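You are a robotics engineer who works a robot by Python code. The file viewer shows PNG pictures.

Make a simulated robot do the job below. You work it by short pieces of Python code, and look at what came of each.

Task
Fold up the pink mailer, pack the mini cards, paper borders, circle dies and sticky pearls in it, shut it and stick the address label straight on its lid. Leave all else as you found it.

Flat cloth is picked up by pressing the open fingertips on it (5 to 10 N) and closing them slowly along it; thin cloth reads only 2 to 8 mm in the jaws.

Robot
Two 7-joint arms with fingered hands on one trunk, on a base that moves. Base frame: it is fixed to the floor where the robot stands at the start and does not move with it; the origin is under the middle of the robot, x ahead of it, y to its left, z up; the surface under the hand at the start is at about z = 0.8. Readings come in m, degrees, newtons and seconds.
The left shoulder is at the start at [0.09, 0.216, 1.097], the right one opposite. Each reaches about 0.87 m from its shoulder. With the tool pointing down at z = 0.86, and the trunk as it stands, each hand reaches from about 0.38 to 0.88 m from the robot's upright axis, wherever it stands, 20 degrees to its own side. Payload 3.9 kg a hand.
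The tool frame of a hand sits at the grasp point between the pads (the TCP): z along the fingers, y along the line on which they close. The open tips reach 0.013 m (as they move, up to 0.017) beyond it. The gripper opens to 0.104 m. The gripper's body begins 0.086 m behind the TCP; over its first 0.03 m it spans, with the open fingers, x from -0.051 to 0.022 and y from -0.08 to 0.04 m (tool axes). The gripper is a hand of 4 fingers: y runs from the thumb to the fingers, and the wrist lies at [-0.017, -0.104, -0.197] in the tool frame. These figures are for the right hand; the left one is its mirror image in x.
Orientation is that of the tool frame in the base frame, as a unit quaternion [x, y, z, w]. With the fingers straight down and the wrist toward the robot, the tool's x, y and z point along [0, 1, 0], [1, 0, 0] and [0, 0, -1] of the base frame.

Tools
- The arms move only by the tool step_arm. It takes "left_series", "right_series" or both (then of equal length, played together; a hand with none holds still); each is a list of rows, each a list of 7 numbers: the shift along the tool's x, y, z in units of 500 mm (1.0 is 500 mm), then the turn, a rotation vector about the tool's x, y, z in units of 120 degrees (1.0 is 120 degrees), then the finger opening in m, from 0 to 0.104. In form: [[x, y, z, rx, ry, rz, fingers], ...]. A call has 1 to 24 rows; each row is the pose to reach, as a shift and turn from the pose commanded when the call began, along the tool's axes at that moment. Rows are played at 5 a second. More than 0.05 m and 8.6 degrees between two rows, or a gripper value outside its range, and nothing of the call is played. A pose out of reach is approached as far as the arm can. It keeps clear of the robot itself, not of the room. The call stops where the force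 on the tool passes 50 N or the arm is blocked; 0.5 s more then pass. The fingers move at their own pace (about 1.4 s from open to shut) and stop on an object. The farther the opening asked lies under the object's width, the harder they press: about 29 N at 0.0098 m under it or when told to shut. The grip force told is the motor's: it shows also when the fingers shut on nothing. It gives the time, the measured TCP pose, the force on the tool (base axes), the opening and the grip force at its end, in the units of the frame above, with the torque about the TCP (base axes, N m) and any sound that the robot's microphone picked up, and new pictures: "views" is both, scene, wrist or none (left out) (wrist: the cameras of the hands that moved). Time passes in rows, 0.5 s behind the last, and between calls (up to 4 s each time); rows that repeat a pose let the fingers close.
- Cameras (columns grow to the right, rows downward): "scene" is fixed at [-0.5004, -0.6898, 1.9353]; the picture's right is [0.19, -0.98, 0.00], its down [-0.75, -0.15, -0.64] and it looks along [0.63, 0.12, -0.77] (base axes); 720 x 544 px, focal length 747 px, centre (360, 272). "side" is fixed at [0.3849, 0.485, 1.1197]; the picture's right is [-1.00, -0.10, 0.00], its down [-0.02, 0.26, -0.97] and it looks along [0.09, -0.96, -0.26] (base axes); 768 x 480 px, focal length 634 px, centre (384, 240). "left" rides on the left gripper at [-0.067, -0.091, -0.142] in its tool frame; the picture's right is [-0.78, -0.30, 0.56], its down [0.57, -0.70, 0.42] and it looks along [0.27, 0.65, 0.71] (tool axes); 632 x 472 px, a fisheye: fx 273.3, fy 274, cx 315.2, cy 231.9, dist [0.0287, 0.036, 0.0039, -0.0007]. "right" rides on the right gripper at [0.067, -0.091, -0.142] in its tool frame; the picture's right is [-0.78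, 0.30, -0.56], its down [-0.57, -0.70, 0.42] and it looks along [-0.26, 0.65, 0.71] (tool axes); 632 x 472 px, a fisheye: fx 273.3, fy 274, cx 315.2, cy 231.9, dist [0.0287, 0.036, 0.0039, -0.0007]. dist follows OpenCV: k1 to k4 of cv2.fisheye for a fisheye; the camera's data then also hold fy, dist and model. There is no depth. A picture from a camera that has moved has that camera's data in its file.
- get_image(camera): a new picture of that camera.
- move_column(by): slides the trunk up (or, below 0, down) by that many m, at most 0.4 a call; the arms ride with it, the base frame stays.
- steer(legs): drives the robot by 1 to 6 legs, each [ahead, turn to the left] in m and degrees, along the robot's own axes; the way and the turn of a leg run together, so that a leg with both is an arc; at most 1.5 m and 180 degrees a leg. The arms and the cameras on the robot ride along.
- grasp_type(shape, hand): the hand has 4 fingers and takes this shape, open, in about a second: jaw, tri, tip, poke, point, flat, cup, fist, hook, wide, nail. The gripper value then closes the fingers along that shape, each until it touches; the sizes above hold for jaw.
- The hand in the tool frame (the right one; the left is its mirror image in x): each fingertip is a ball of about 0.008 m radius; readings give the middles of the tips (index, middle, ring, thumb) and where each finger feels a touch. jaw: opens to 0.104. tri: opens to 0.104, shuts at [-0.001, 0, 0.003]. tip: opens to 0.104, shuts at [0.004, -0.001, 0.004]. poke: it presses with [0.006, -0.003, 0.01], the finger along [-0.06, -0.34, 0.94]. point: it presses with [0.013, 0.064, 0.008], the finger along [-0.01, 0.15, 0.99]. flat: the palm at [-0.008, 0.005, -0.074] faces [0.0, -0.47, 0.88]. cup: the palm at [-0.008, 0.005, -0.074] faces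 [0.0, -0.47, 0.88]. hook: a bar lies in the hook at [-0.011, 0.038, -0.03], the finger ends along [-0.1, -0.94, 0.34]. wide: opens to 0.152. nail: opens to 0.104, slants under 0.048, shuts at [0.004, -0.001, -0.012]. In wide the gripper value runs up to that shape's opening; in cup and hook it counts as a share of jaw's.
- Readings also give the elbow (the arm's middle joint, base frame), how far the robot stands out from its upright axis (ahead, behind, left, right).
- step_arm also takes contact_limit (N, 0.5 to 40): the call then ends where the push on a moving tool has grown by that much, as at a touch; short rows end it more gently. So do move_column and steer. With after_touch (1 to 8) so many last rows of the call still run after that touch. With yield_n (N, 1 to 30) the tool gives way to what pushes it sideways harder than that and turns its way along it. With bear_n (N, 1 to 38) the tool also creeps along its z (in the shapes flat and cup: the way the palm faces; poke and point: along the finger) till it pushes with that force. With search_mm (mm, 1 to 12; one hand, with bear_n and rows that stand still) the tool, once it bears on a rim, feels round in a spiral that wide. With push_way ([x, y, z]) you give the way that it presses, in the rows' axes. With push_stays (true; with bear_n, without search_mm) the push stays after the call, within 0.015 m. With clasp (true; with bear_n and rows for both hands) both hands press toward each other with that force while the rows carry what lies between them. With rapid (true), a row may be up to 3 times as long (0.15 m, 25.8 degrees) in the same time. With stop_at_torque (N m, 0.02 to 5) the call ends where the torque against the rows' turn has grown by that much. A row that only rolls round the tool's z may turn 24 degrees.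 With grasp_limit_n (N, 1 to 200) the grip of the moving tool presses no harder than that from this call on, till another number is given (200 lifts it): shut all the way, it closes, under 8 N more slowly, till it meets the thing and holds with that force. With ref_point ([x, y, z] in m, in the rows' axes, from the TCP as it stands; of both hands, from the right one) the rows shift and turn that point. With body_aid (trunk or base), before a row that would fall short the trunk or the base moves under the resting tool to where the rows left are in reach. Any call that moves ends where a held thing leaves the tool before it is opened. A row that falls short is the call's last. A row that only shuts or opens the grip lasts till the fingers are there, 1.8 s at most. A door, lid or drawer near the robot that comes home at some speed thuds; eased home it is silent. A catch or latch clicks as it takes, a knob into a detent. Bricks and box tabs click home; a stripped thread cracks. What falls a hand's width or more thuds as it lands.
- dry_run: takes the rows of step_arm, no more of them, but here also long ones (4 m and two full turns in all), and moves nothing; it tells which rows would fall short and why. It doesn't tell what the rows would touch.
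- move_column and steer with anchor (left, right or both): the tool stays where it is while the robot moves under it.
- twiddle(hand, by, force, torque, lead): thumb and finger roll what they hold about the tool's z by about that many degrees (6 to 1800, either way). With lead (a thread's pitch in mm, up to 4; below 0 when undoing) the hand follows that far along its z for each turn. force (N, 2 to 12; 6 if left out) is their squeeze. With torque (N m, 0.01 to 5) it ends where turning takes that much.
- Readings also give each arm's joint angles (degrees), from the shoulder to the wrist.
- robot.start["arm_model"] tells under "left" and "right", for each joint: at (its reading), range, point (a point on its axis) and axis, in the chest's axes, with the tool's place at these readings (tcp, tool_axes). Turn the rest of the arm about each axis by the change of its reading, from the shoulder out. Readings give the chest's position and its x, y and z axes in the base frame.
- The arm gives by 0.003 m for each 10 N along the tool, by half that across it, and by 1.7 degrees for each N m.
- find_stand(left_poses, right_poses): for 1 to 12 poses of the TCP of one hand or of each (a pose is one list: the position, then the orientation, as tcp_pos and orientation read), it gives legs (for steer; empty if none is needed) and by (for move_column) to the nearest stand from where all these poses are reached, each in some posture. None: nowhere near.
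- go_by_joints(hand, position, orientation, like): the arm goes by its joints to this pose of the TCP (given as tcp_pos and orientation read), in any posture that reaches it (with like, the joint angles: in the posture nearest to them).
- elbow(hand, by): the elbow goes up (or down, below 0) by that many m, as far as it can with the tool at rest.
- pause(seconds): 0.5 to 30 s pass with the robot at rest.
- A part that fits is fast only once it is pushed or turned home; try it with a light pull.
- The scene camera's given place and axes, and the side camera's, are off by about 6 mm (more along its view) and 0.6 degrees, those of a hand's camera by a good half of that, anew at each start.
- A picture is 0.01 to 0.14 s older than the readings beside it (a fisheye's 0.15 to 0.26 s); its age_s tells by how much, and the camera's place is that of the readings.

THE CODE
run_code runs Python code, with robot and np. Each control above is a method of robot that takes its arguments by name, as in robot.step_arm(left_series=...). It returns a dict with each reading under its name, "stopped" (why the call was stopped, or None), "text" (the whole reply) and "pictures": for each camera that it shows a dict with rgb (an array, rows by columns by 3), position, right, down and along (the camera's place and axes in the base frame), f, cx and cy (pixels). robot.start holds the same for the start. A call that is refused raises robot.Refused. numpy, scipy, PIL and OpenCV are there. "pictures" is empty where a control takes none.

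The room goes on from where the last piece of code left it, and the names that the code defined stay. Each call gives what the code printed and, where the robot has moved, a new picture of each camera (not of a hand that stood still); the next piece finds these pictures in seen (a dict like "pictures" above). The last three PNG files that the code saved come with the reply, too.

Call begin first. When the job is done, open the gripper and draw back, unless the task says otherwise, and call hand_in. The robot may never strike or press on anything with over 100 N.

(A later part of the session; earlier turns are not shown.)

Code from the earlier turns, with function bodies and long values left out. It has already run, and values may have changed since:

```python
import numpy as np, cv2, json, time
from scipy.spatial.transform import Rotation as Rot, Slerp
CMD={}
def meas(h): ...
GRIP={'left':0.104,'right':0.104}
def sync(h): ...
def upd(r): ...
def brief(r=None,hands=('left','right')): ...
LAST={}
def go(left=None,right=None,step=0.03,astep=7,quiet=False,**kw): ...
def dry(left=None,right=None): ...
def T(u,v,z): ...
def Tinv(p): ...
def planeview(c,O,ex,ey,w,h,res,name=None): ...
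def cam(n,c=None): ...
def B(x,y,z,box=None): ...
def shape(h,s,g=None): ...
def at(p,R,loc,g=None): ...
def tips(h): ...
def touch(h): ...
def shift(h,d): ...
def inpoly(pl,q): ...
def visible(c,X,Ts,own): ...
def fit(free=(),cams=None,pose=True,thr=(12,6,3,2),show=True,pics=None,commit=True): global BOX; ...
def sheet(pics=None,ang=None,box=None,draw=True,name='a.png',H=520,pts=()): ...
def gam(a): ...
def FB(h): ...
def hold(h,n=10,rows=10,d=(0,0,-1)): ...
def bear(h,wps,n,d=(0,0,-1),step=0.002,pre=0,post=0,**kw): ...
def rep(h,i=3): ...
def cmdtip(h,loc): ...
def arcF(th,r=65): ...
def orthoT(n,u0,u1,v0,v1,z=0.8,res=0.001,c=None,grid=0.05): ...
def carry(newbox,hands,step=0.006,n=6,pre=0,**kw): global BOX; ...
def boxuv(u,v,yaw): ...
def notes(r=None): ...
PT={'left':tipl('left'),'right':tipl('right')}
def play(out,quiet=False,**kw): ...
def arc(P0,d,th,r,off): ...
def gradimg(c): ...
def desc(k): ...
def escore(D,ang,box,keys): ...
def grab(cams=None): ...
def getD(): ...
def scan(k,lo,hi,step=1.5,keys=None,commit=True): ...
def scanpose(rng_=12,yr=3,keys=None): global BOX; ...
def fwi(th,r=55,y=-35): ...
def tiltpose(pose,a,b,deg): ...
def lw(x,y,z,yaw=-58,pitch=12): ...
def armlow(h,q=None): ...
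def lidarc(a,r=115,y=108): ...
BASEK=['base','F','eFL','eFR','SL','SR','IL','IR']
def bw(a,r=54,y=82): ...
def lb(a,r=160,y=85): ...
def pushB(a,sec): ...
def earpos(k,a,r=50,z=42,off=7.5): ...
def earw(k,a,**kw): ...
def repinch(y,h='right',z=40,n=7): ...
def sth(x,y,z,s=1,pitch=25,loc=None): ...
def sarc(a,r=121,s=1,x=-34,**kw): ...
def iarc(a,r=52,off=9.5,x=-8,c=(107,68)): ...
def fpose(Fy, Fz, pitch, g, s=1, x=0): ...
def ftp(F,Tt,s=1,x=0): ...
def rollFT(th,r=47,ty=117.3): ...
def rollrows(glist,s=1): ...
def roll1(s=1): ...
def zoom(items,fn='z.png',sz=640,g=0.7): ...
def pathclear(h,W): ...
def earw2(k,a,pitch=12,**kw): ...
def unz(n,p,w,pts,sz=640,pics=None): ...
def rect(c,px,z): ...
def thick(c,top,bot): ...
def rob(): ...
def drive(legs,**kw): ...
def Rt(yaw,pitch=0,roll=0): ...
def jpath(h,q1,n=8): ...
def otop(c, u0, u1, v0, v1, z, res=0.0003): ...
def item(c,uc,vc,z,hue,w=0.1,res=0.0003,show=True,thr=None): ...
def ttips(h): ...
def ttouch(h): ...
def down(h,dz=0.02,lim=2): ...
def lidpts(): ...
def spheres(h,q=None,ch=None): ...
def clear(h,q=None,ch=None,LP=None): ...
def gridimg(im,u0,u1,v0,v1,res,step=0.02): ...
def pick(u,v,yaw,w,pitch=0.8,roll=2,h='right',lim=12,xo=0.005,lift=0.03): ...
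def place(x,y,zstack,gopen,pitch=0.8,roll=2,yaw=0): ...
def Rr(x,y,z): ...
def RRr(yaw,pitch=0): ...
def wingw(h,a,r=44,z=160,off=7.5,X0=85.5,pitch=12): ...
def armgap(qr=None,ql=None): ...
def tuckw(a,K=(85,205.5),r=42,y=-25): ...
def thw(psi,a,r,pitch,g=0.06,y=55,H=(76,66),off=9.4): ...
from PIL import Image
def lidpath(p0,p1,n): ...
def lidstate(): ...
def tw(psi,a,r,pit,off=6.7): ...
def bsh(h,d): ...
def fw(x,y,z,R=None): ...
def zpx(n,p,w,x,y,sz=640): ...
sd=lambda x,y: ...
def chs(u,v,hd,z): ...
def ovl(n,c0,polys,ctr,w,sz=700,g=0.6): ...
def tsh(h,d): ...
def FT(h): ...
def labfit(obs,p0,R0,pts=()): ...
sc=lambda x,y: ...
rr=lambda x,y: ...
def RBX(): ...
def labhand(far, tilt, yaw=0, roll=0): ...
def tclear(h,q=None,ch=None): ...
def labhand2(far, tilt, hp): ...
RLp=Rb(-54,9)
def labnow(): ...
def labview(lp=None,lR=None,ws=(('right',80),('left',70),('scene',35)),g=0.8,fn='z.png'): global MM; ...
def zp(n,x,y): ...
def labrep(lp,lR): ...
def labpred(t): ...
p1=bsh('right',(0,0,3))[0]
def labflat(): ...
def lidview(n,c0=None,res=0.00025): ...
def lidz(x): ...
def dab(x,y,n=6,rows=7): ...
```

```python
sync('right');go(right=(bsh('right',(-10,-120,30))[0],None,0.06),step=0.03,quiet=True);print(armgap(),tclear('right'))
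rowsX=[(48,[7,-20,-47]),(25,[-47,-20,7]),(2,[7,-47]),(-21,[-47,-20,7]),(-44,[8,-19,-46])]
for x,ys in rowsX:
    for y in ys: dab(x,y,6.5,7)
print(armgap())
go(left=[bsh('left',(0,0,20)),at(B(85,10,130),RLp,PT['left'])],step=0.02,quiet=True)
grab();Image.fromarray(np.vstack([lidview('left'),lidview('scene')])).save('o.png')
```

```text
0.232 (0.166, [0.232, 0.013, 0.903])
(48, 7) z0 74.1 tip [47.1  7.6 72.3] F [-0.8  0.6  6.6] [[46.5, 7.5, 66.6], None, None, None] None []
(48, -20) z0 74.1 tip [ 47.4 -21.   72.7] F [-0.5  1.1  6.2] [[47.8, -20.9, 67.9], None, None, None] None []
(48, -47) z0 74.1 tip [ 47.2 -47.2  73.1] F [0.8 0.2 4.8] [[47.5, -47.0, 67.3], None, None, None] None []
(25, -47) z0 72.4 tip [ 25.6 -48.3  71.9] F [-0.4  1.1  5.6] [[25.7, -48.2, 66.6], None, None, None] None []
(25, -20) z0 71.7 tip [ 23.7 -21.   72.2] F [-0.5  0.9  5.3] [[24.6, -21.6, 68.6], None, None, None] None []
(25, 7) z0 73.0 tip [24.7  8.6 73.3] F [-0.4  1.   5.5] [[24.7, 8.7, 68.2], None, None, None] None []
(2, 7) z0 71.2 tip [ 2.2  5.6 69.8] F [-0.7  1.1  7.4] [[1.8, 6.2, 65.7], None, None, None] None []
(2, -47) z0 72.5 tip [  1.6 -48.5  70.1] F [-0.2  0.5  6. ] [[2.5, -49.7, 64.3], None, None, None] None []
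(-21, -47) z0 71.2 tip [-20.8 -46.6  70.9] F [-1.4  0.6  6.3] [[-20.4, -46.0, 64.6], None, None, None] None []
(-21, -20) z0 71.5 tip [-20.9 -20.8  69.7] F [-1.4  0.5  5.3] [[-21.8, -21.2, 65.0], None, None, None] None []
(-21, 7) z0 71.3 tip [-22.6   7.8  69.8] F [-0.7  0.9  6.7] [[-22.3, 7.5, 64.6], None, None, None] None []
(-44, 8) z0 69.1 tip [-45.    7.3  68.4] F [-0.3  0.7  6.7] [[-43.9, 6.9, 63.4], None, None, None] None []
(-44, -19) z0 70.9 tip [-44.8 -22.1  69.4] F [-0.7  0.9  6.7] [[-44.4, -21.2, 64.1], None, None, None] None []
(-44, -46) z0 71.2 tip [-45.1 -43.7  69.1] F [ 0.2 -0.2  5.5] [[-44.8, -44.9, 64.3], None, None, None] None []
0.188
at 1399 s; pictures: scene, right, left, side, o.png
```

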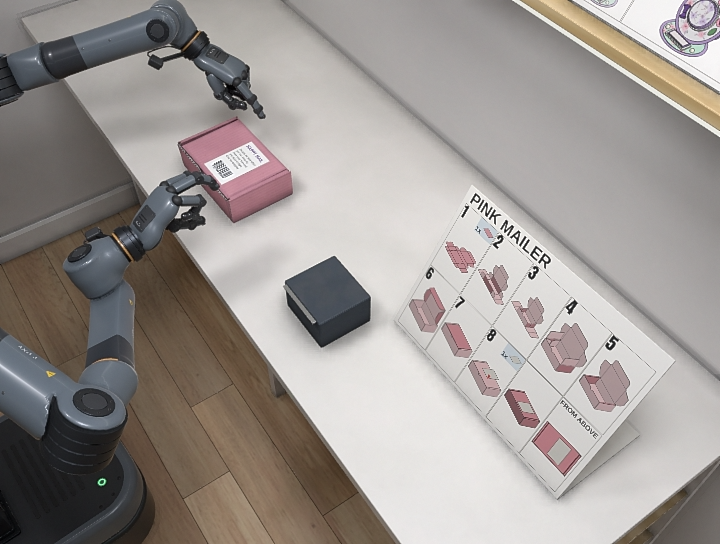

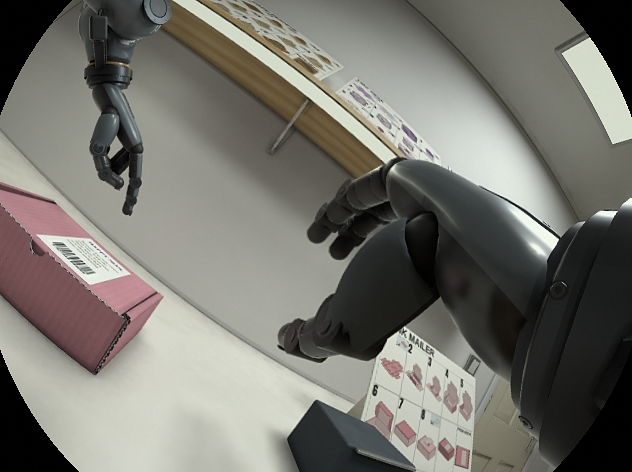

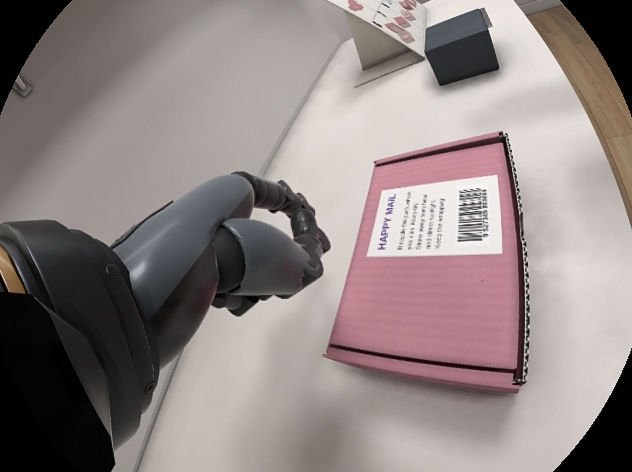

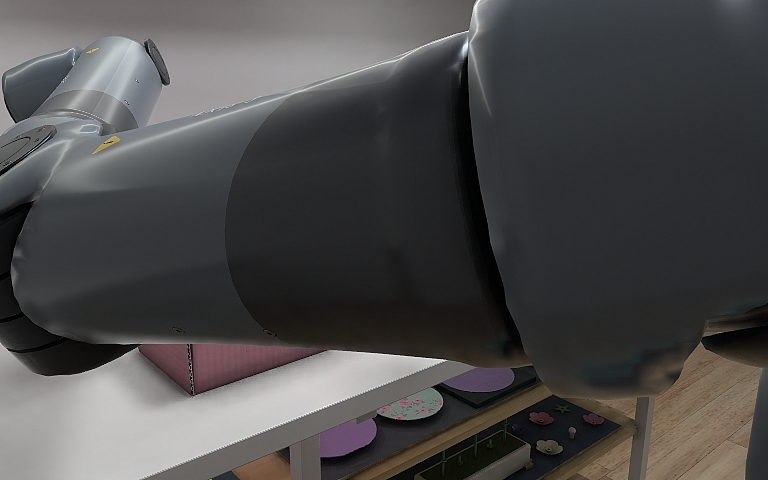

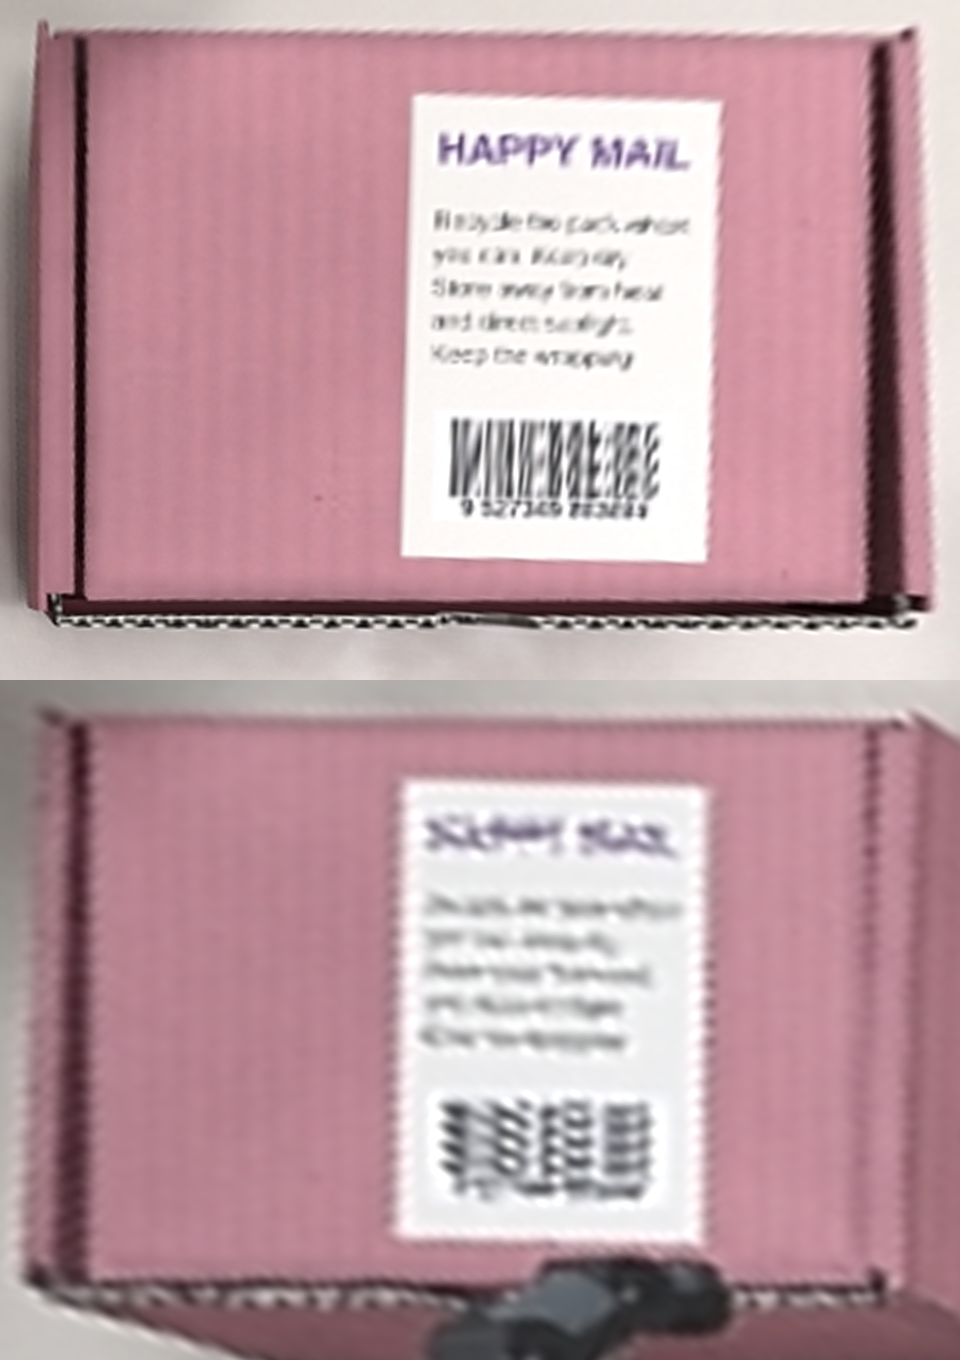

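```python
ref=lidview('left');refs=lidview('scene')
go(left=[at(B(0,-10,105),RLp,PT['left']),at(B(-40,-17,lidz(-40)+15),RLp,PT['left'])],step=0.02,quiet=True)
go(left=shift('left',(0,0,-0.013)),step=0.002,contact_limit=1.5,quiet=True);rep('left',0)
bear('left',[bsh('left',(0,-7,0))],2.0,step=0.001,pre=3,post=2);rep('left',0);sync('left')
go(left=[bsh('left',(0,0,20)),at(B(85,10,130),RLp,PT['left'])],step=0.015,quiet=True)
grab();Image.fromarray(np.vstack([ref,lidview('left')])).save('o.png')
fit(['lid'],thr=(3,2),pics={n:LAST['pics'][n] for n in('left','scene','right')},show=False,commit=False)
```

```text
left tip [-38.9 -17.1  72.4] F [ 0.5 -0.1  0.5] touch [[-39.2, -17.4, 65.1], None, None, None] open 0.096 stopped in row 6 (left hand): the force on the tool changed by as much as was asked; the commanded pose now lies on the row's line, as far along as the tool got
left tip [-40.5 -22.4  71.5] F [-0.4  1.5  2.5] touch [[-41.3, -22.2, 64.9], None, None, None] open 0.0 
fit rms 0.81 inl [(232, 700), (116, 700), (232, 700)] box u,v [0.5893 0.2786] yaw -42.9 d [ 2.1 -3.2  0.3] {'lid': (92.5, 0.6)}
at 1409 s; pictures: scene, side, o.png
```

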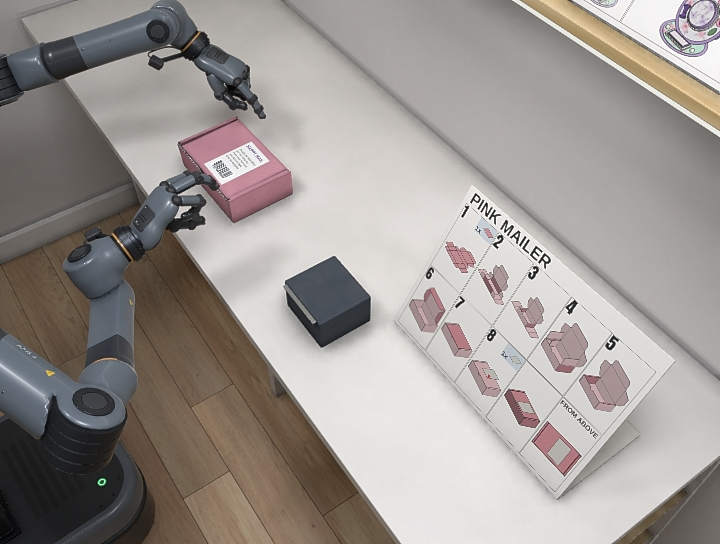

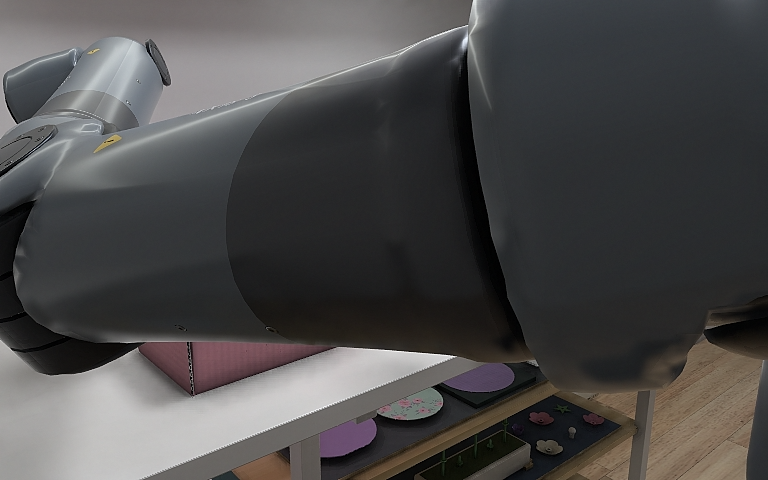

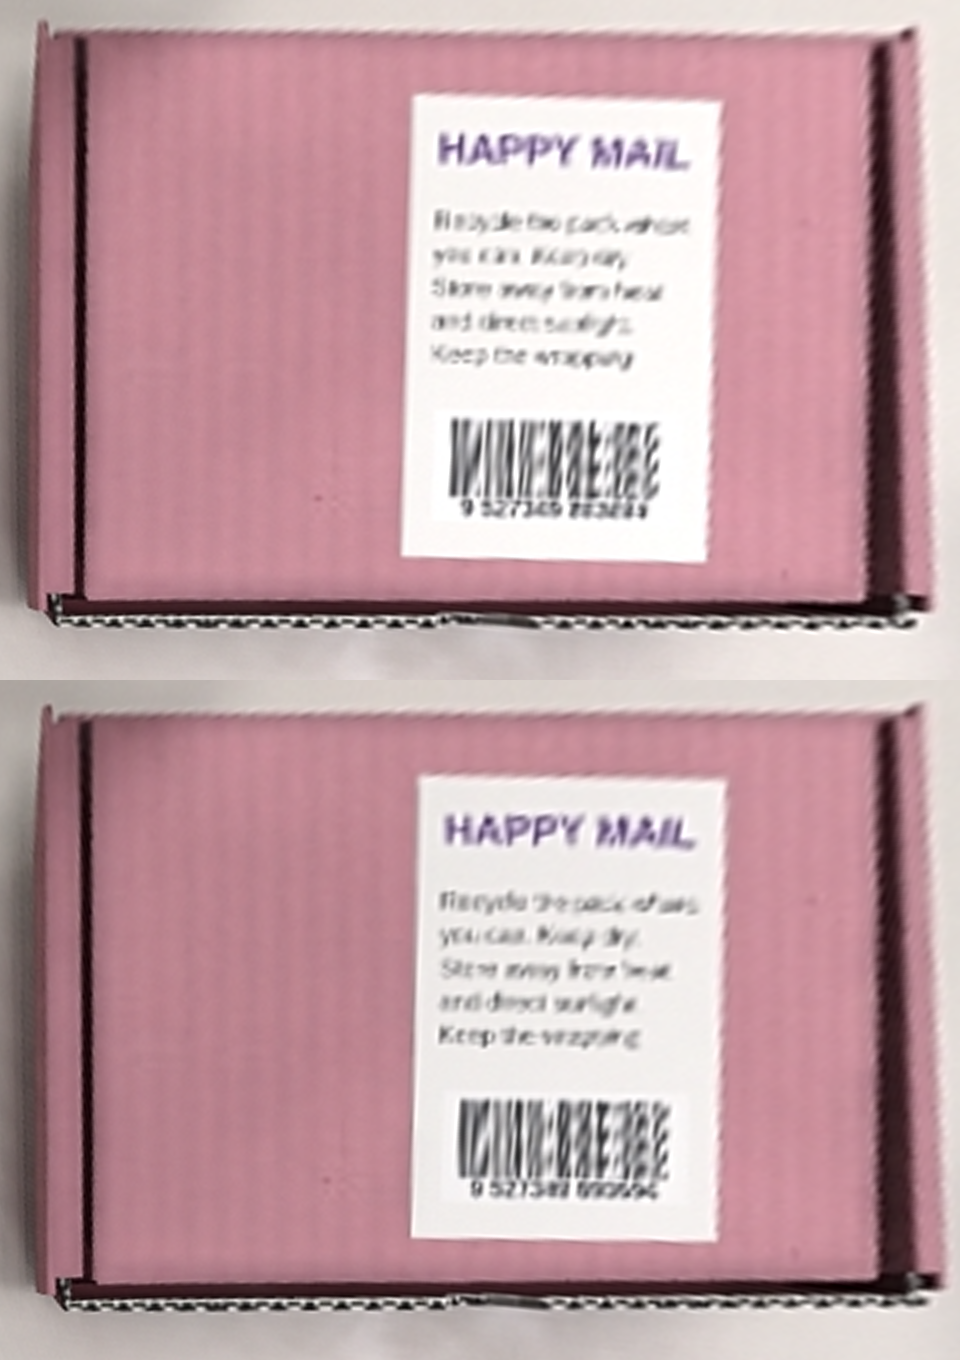

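```python
sync('left');sync('right')
Wl=[(T(0.52,0.42,1.02),Rt(-50,20)),(T(0.42,0.50,1.02),Rt(-35,30))]
print(dry(left=Wl)['text'][:200]);pathclear('left',Wl)
go(left=Wl,step=0.03,quiet=True)
r=upd(robot.move_column(by=0.13));LAST['r']=r;sync('left');sync('right')
shape('left','jaw');shape('right','jaw')
go(left=(None,None,0.104),right=(None,None,0.104),quiet=True)
r=upd(robot.pause(seconds=20));print(notes(r))
brief();print(Tinv(meas('left')[0]),Tinv(meas('right')[0]))
grab();scanpose(6,2,keys=BASEK);fit(['F','B','lid'],thr=(3,2),pics=LAST['pics'],show=False);lidstate()
zoom([('side',B(0,0,40),130),('scene',B(0,0,40),70),('left',B(0,0,40),90),('right',B(0,0,40),90)],g=0.85)
Image.fromarray(np.hstack([robot.start['pictures']['scene']['rgb'],LAST['pics']['scene']['rgb']])).save('cmp.png')
```

```text
every row is in reach
left fingertips at the last pose, as now bent (base frame): [[0.647, 0.011, 1.049], [0.655, 0.101, 1.063], [0.673, 0.11, 1.066], [0.635, 0.05, 1.056]]
[44, 61, -20, 106, 90, -61, -12] err 0.000 mg 38 {'disp': 0.563, 'sheet': 0.724, 'box': 0.224, 'table': 0.27, 'wall': 0.509}
[-4, 76, 16, 132, 88, -41, -1] err 0.000 mg 12 {'disp': 0.637, 'sheet': 0.836, 'box': 0.287, 'table': 1.0, 'wall': 0.637}
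left jaw [[-0.0127, 0.0586, 0.0025], [0.0111, 0.0519, 0.004], [0.0339, 0.0529, 0.0015], [-0.0009, -0.0559, 0.0025]] 0.0938
right jaw [[0.0119, 0.0575, 0.0034], [-0.0113, 0.0583, 0.004], [-0.0335, 0.0511, 0.0018], [-0.0007, -0.0585, 0.0021]] 0.1033
[]
left p [0.6506 0.0666 1.148 ] F [0.2, 0.4, 0.0] T [-0.02, 0.0, 0.0] open 0.1012 gf 0.1
right p [ 0.3693 -0.2492  1.1151] F [-0.4, 0.3, 0.2] T [-0.03, 0.01, -0.01] open 0.104 gf 0.0
[0.419  0.5021 1.148 ] [0.4383 0.0797 1.1151]
scanpose d [ 3.6 -3.4 -0.2] score [268, 268, 268, 268] u,v [0.5905 0.2794] yaw -43.3
fit rms 0.69 inl [(120, 700), (226, 700), (128, 700), (251, 700)] box u,v [0.5907 0.2792] yaw -43.4 d [ 0.  -0.3 -0.1] {'F': (85.7, 0.3), 'B': (91.8, 0.3), 'lid': (91.2, 0.4)}
psi 183.0 a 88.0 H [70. 66.] K [-69.8  58.8] tip [-68.8  -1.2] Ftop [-76.9  65.8] thumb r -204.1 off 108.8
at 1436 s; pictures: scene, right, left, side, z.png, cmp.png
```

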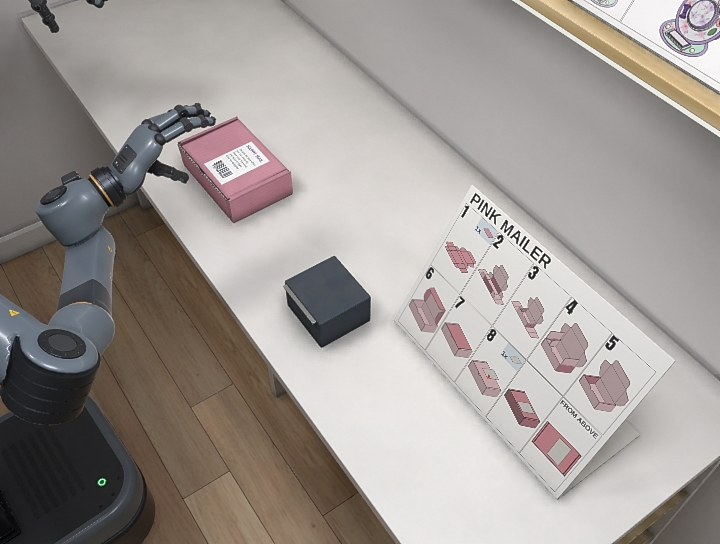

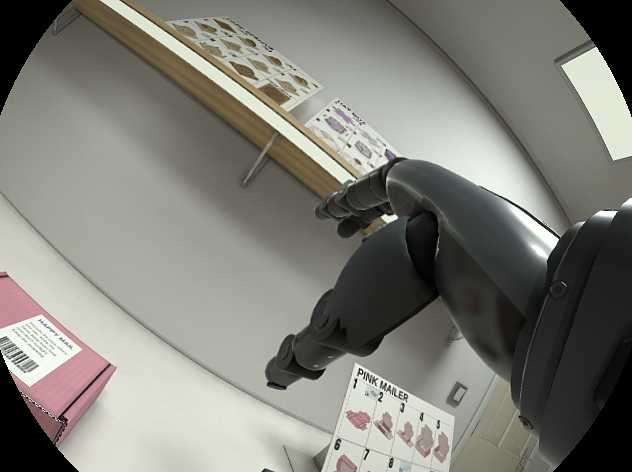

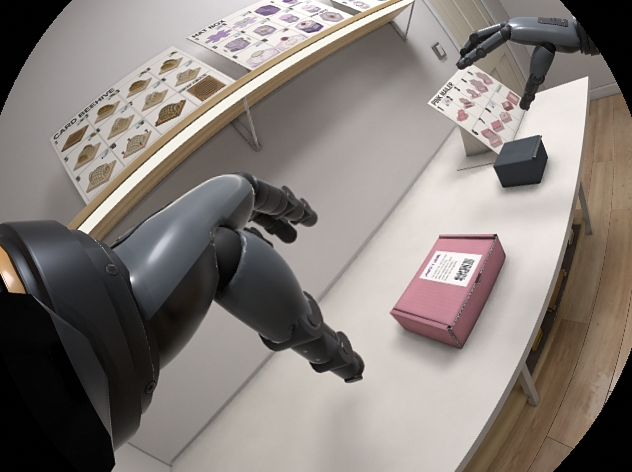

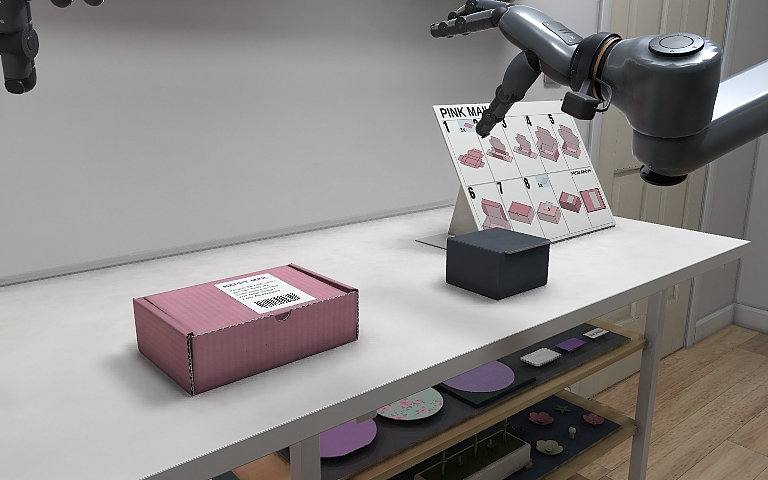

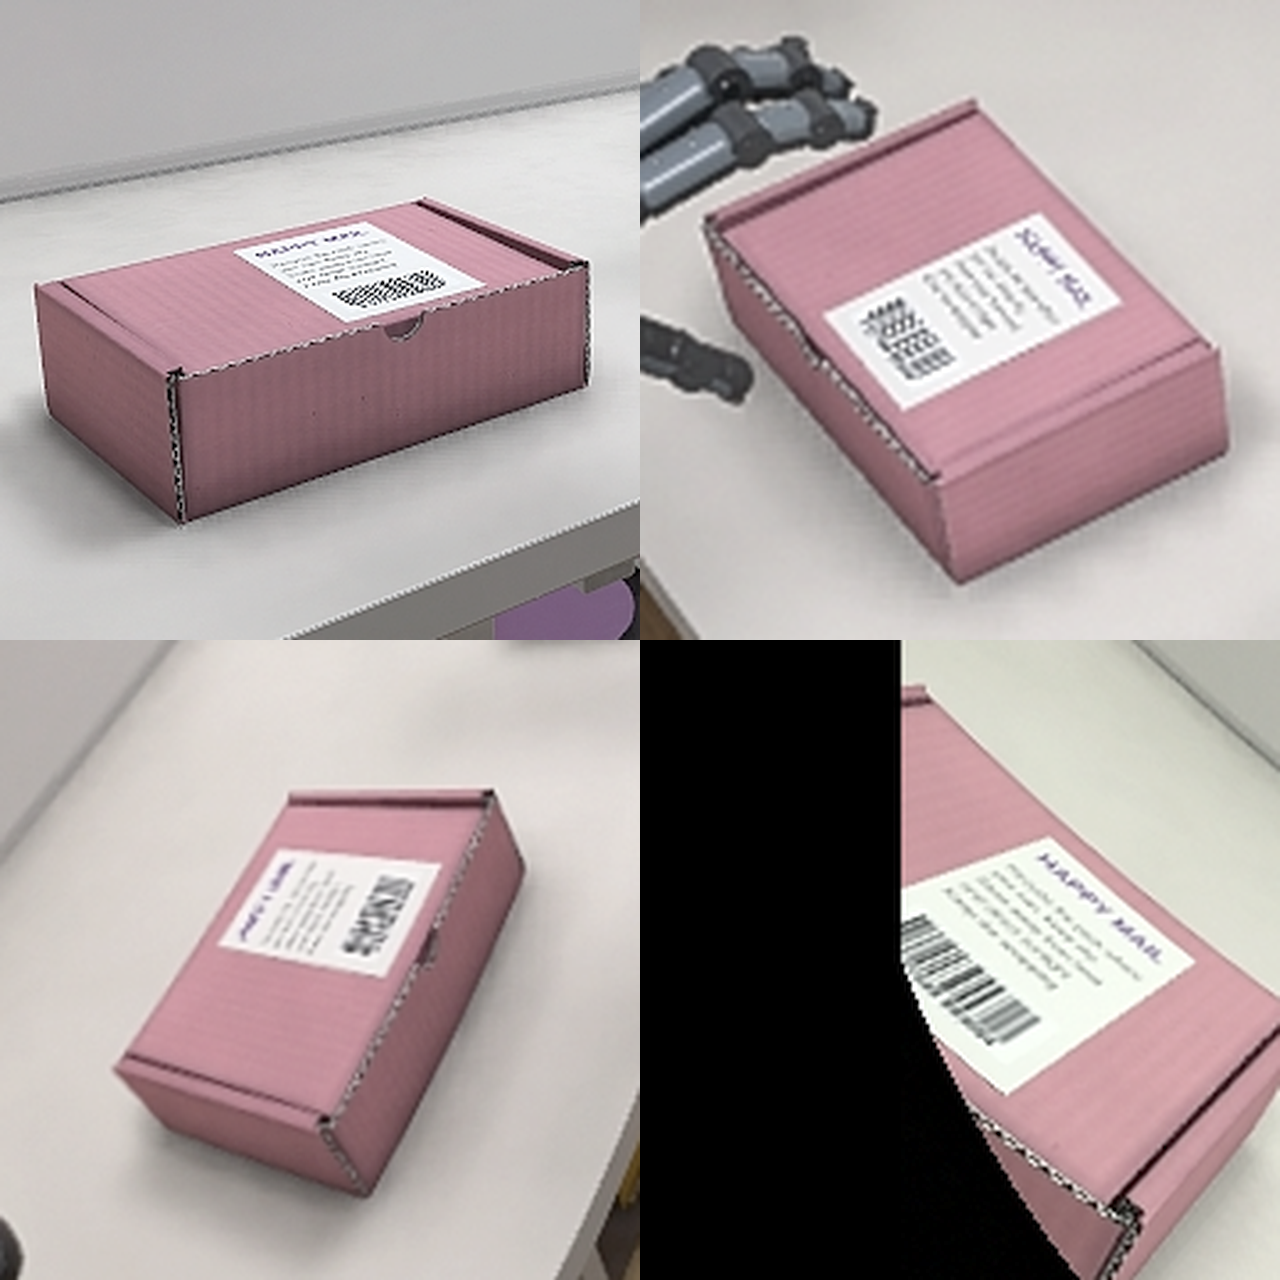

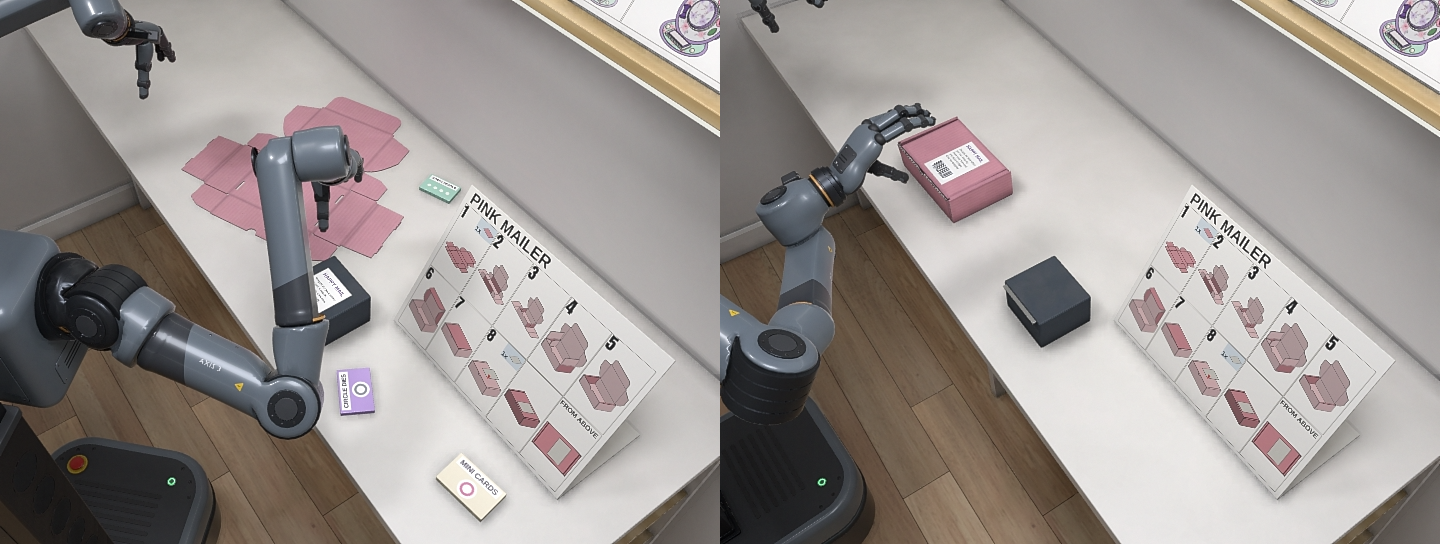

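Request:
hand_in()

```text
Handed in.
```

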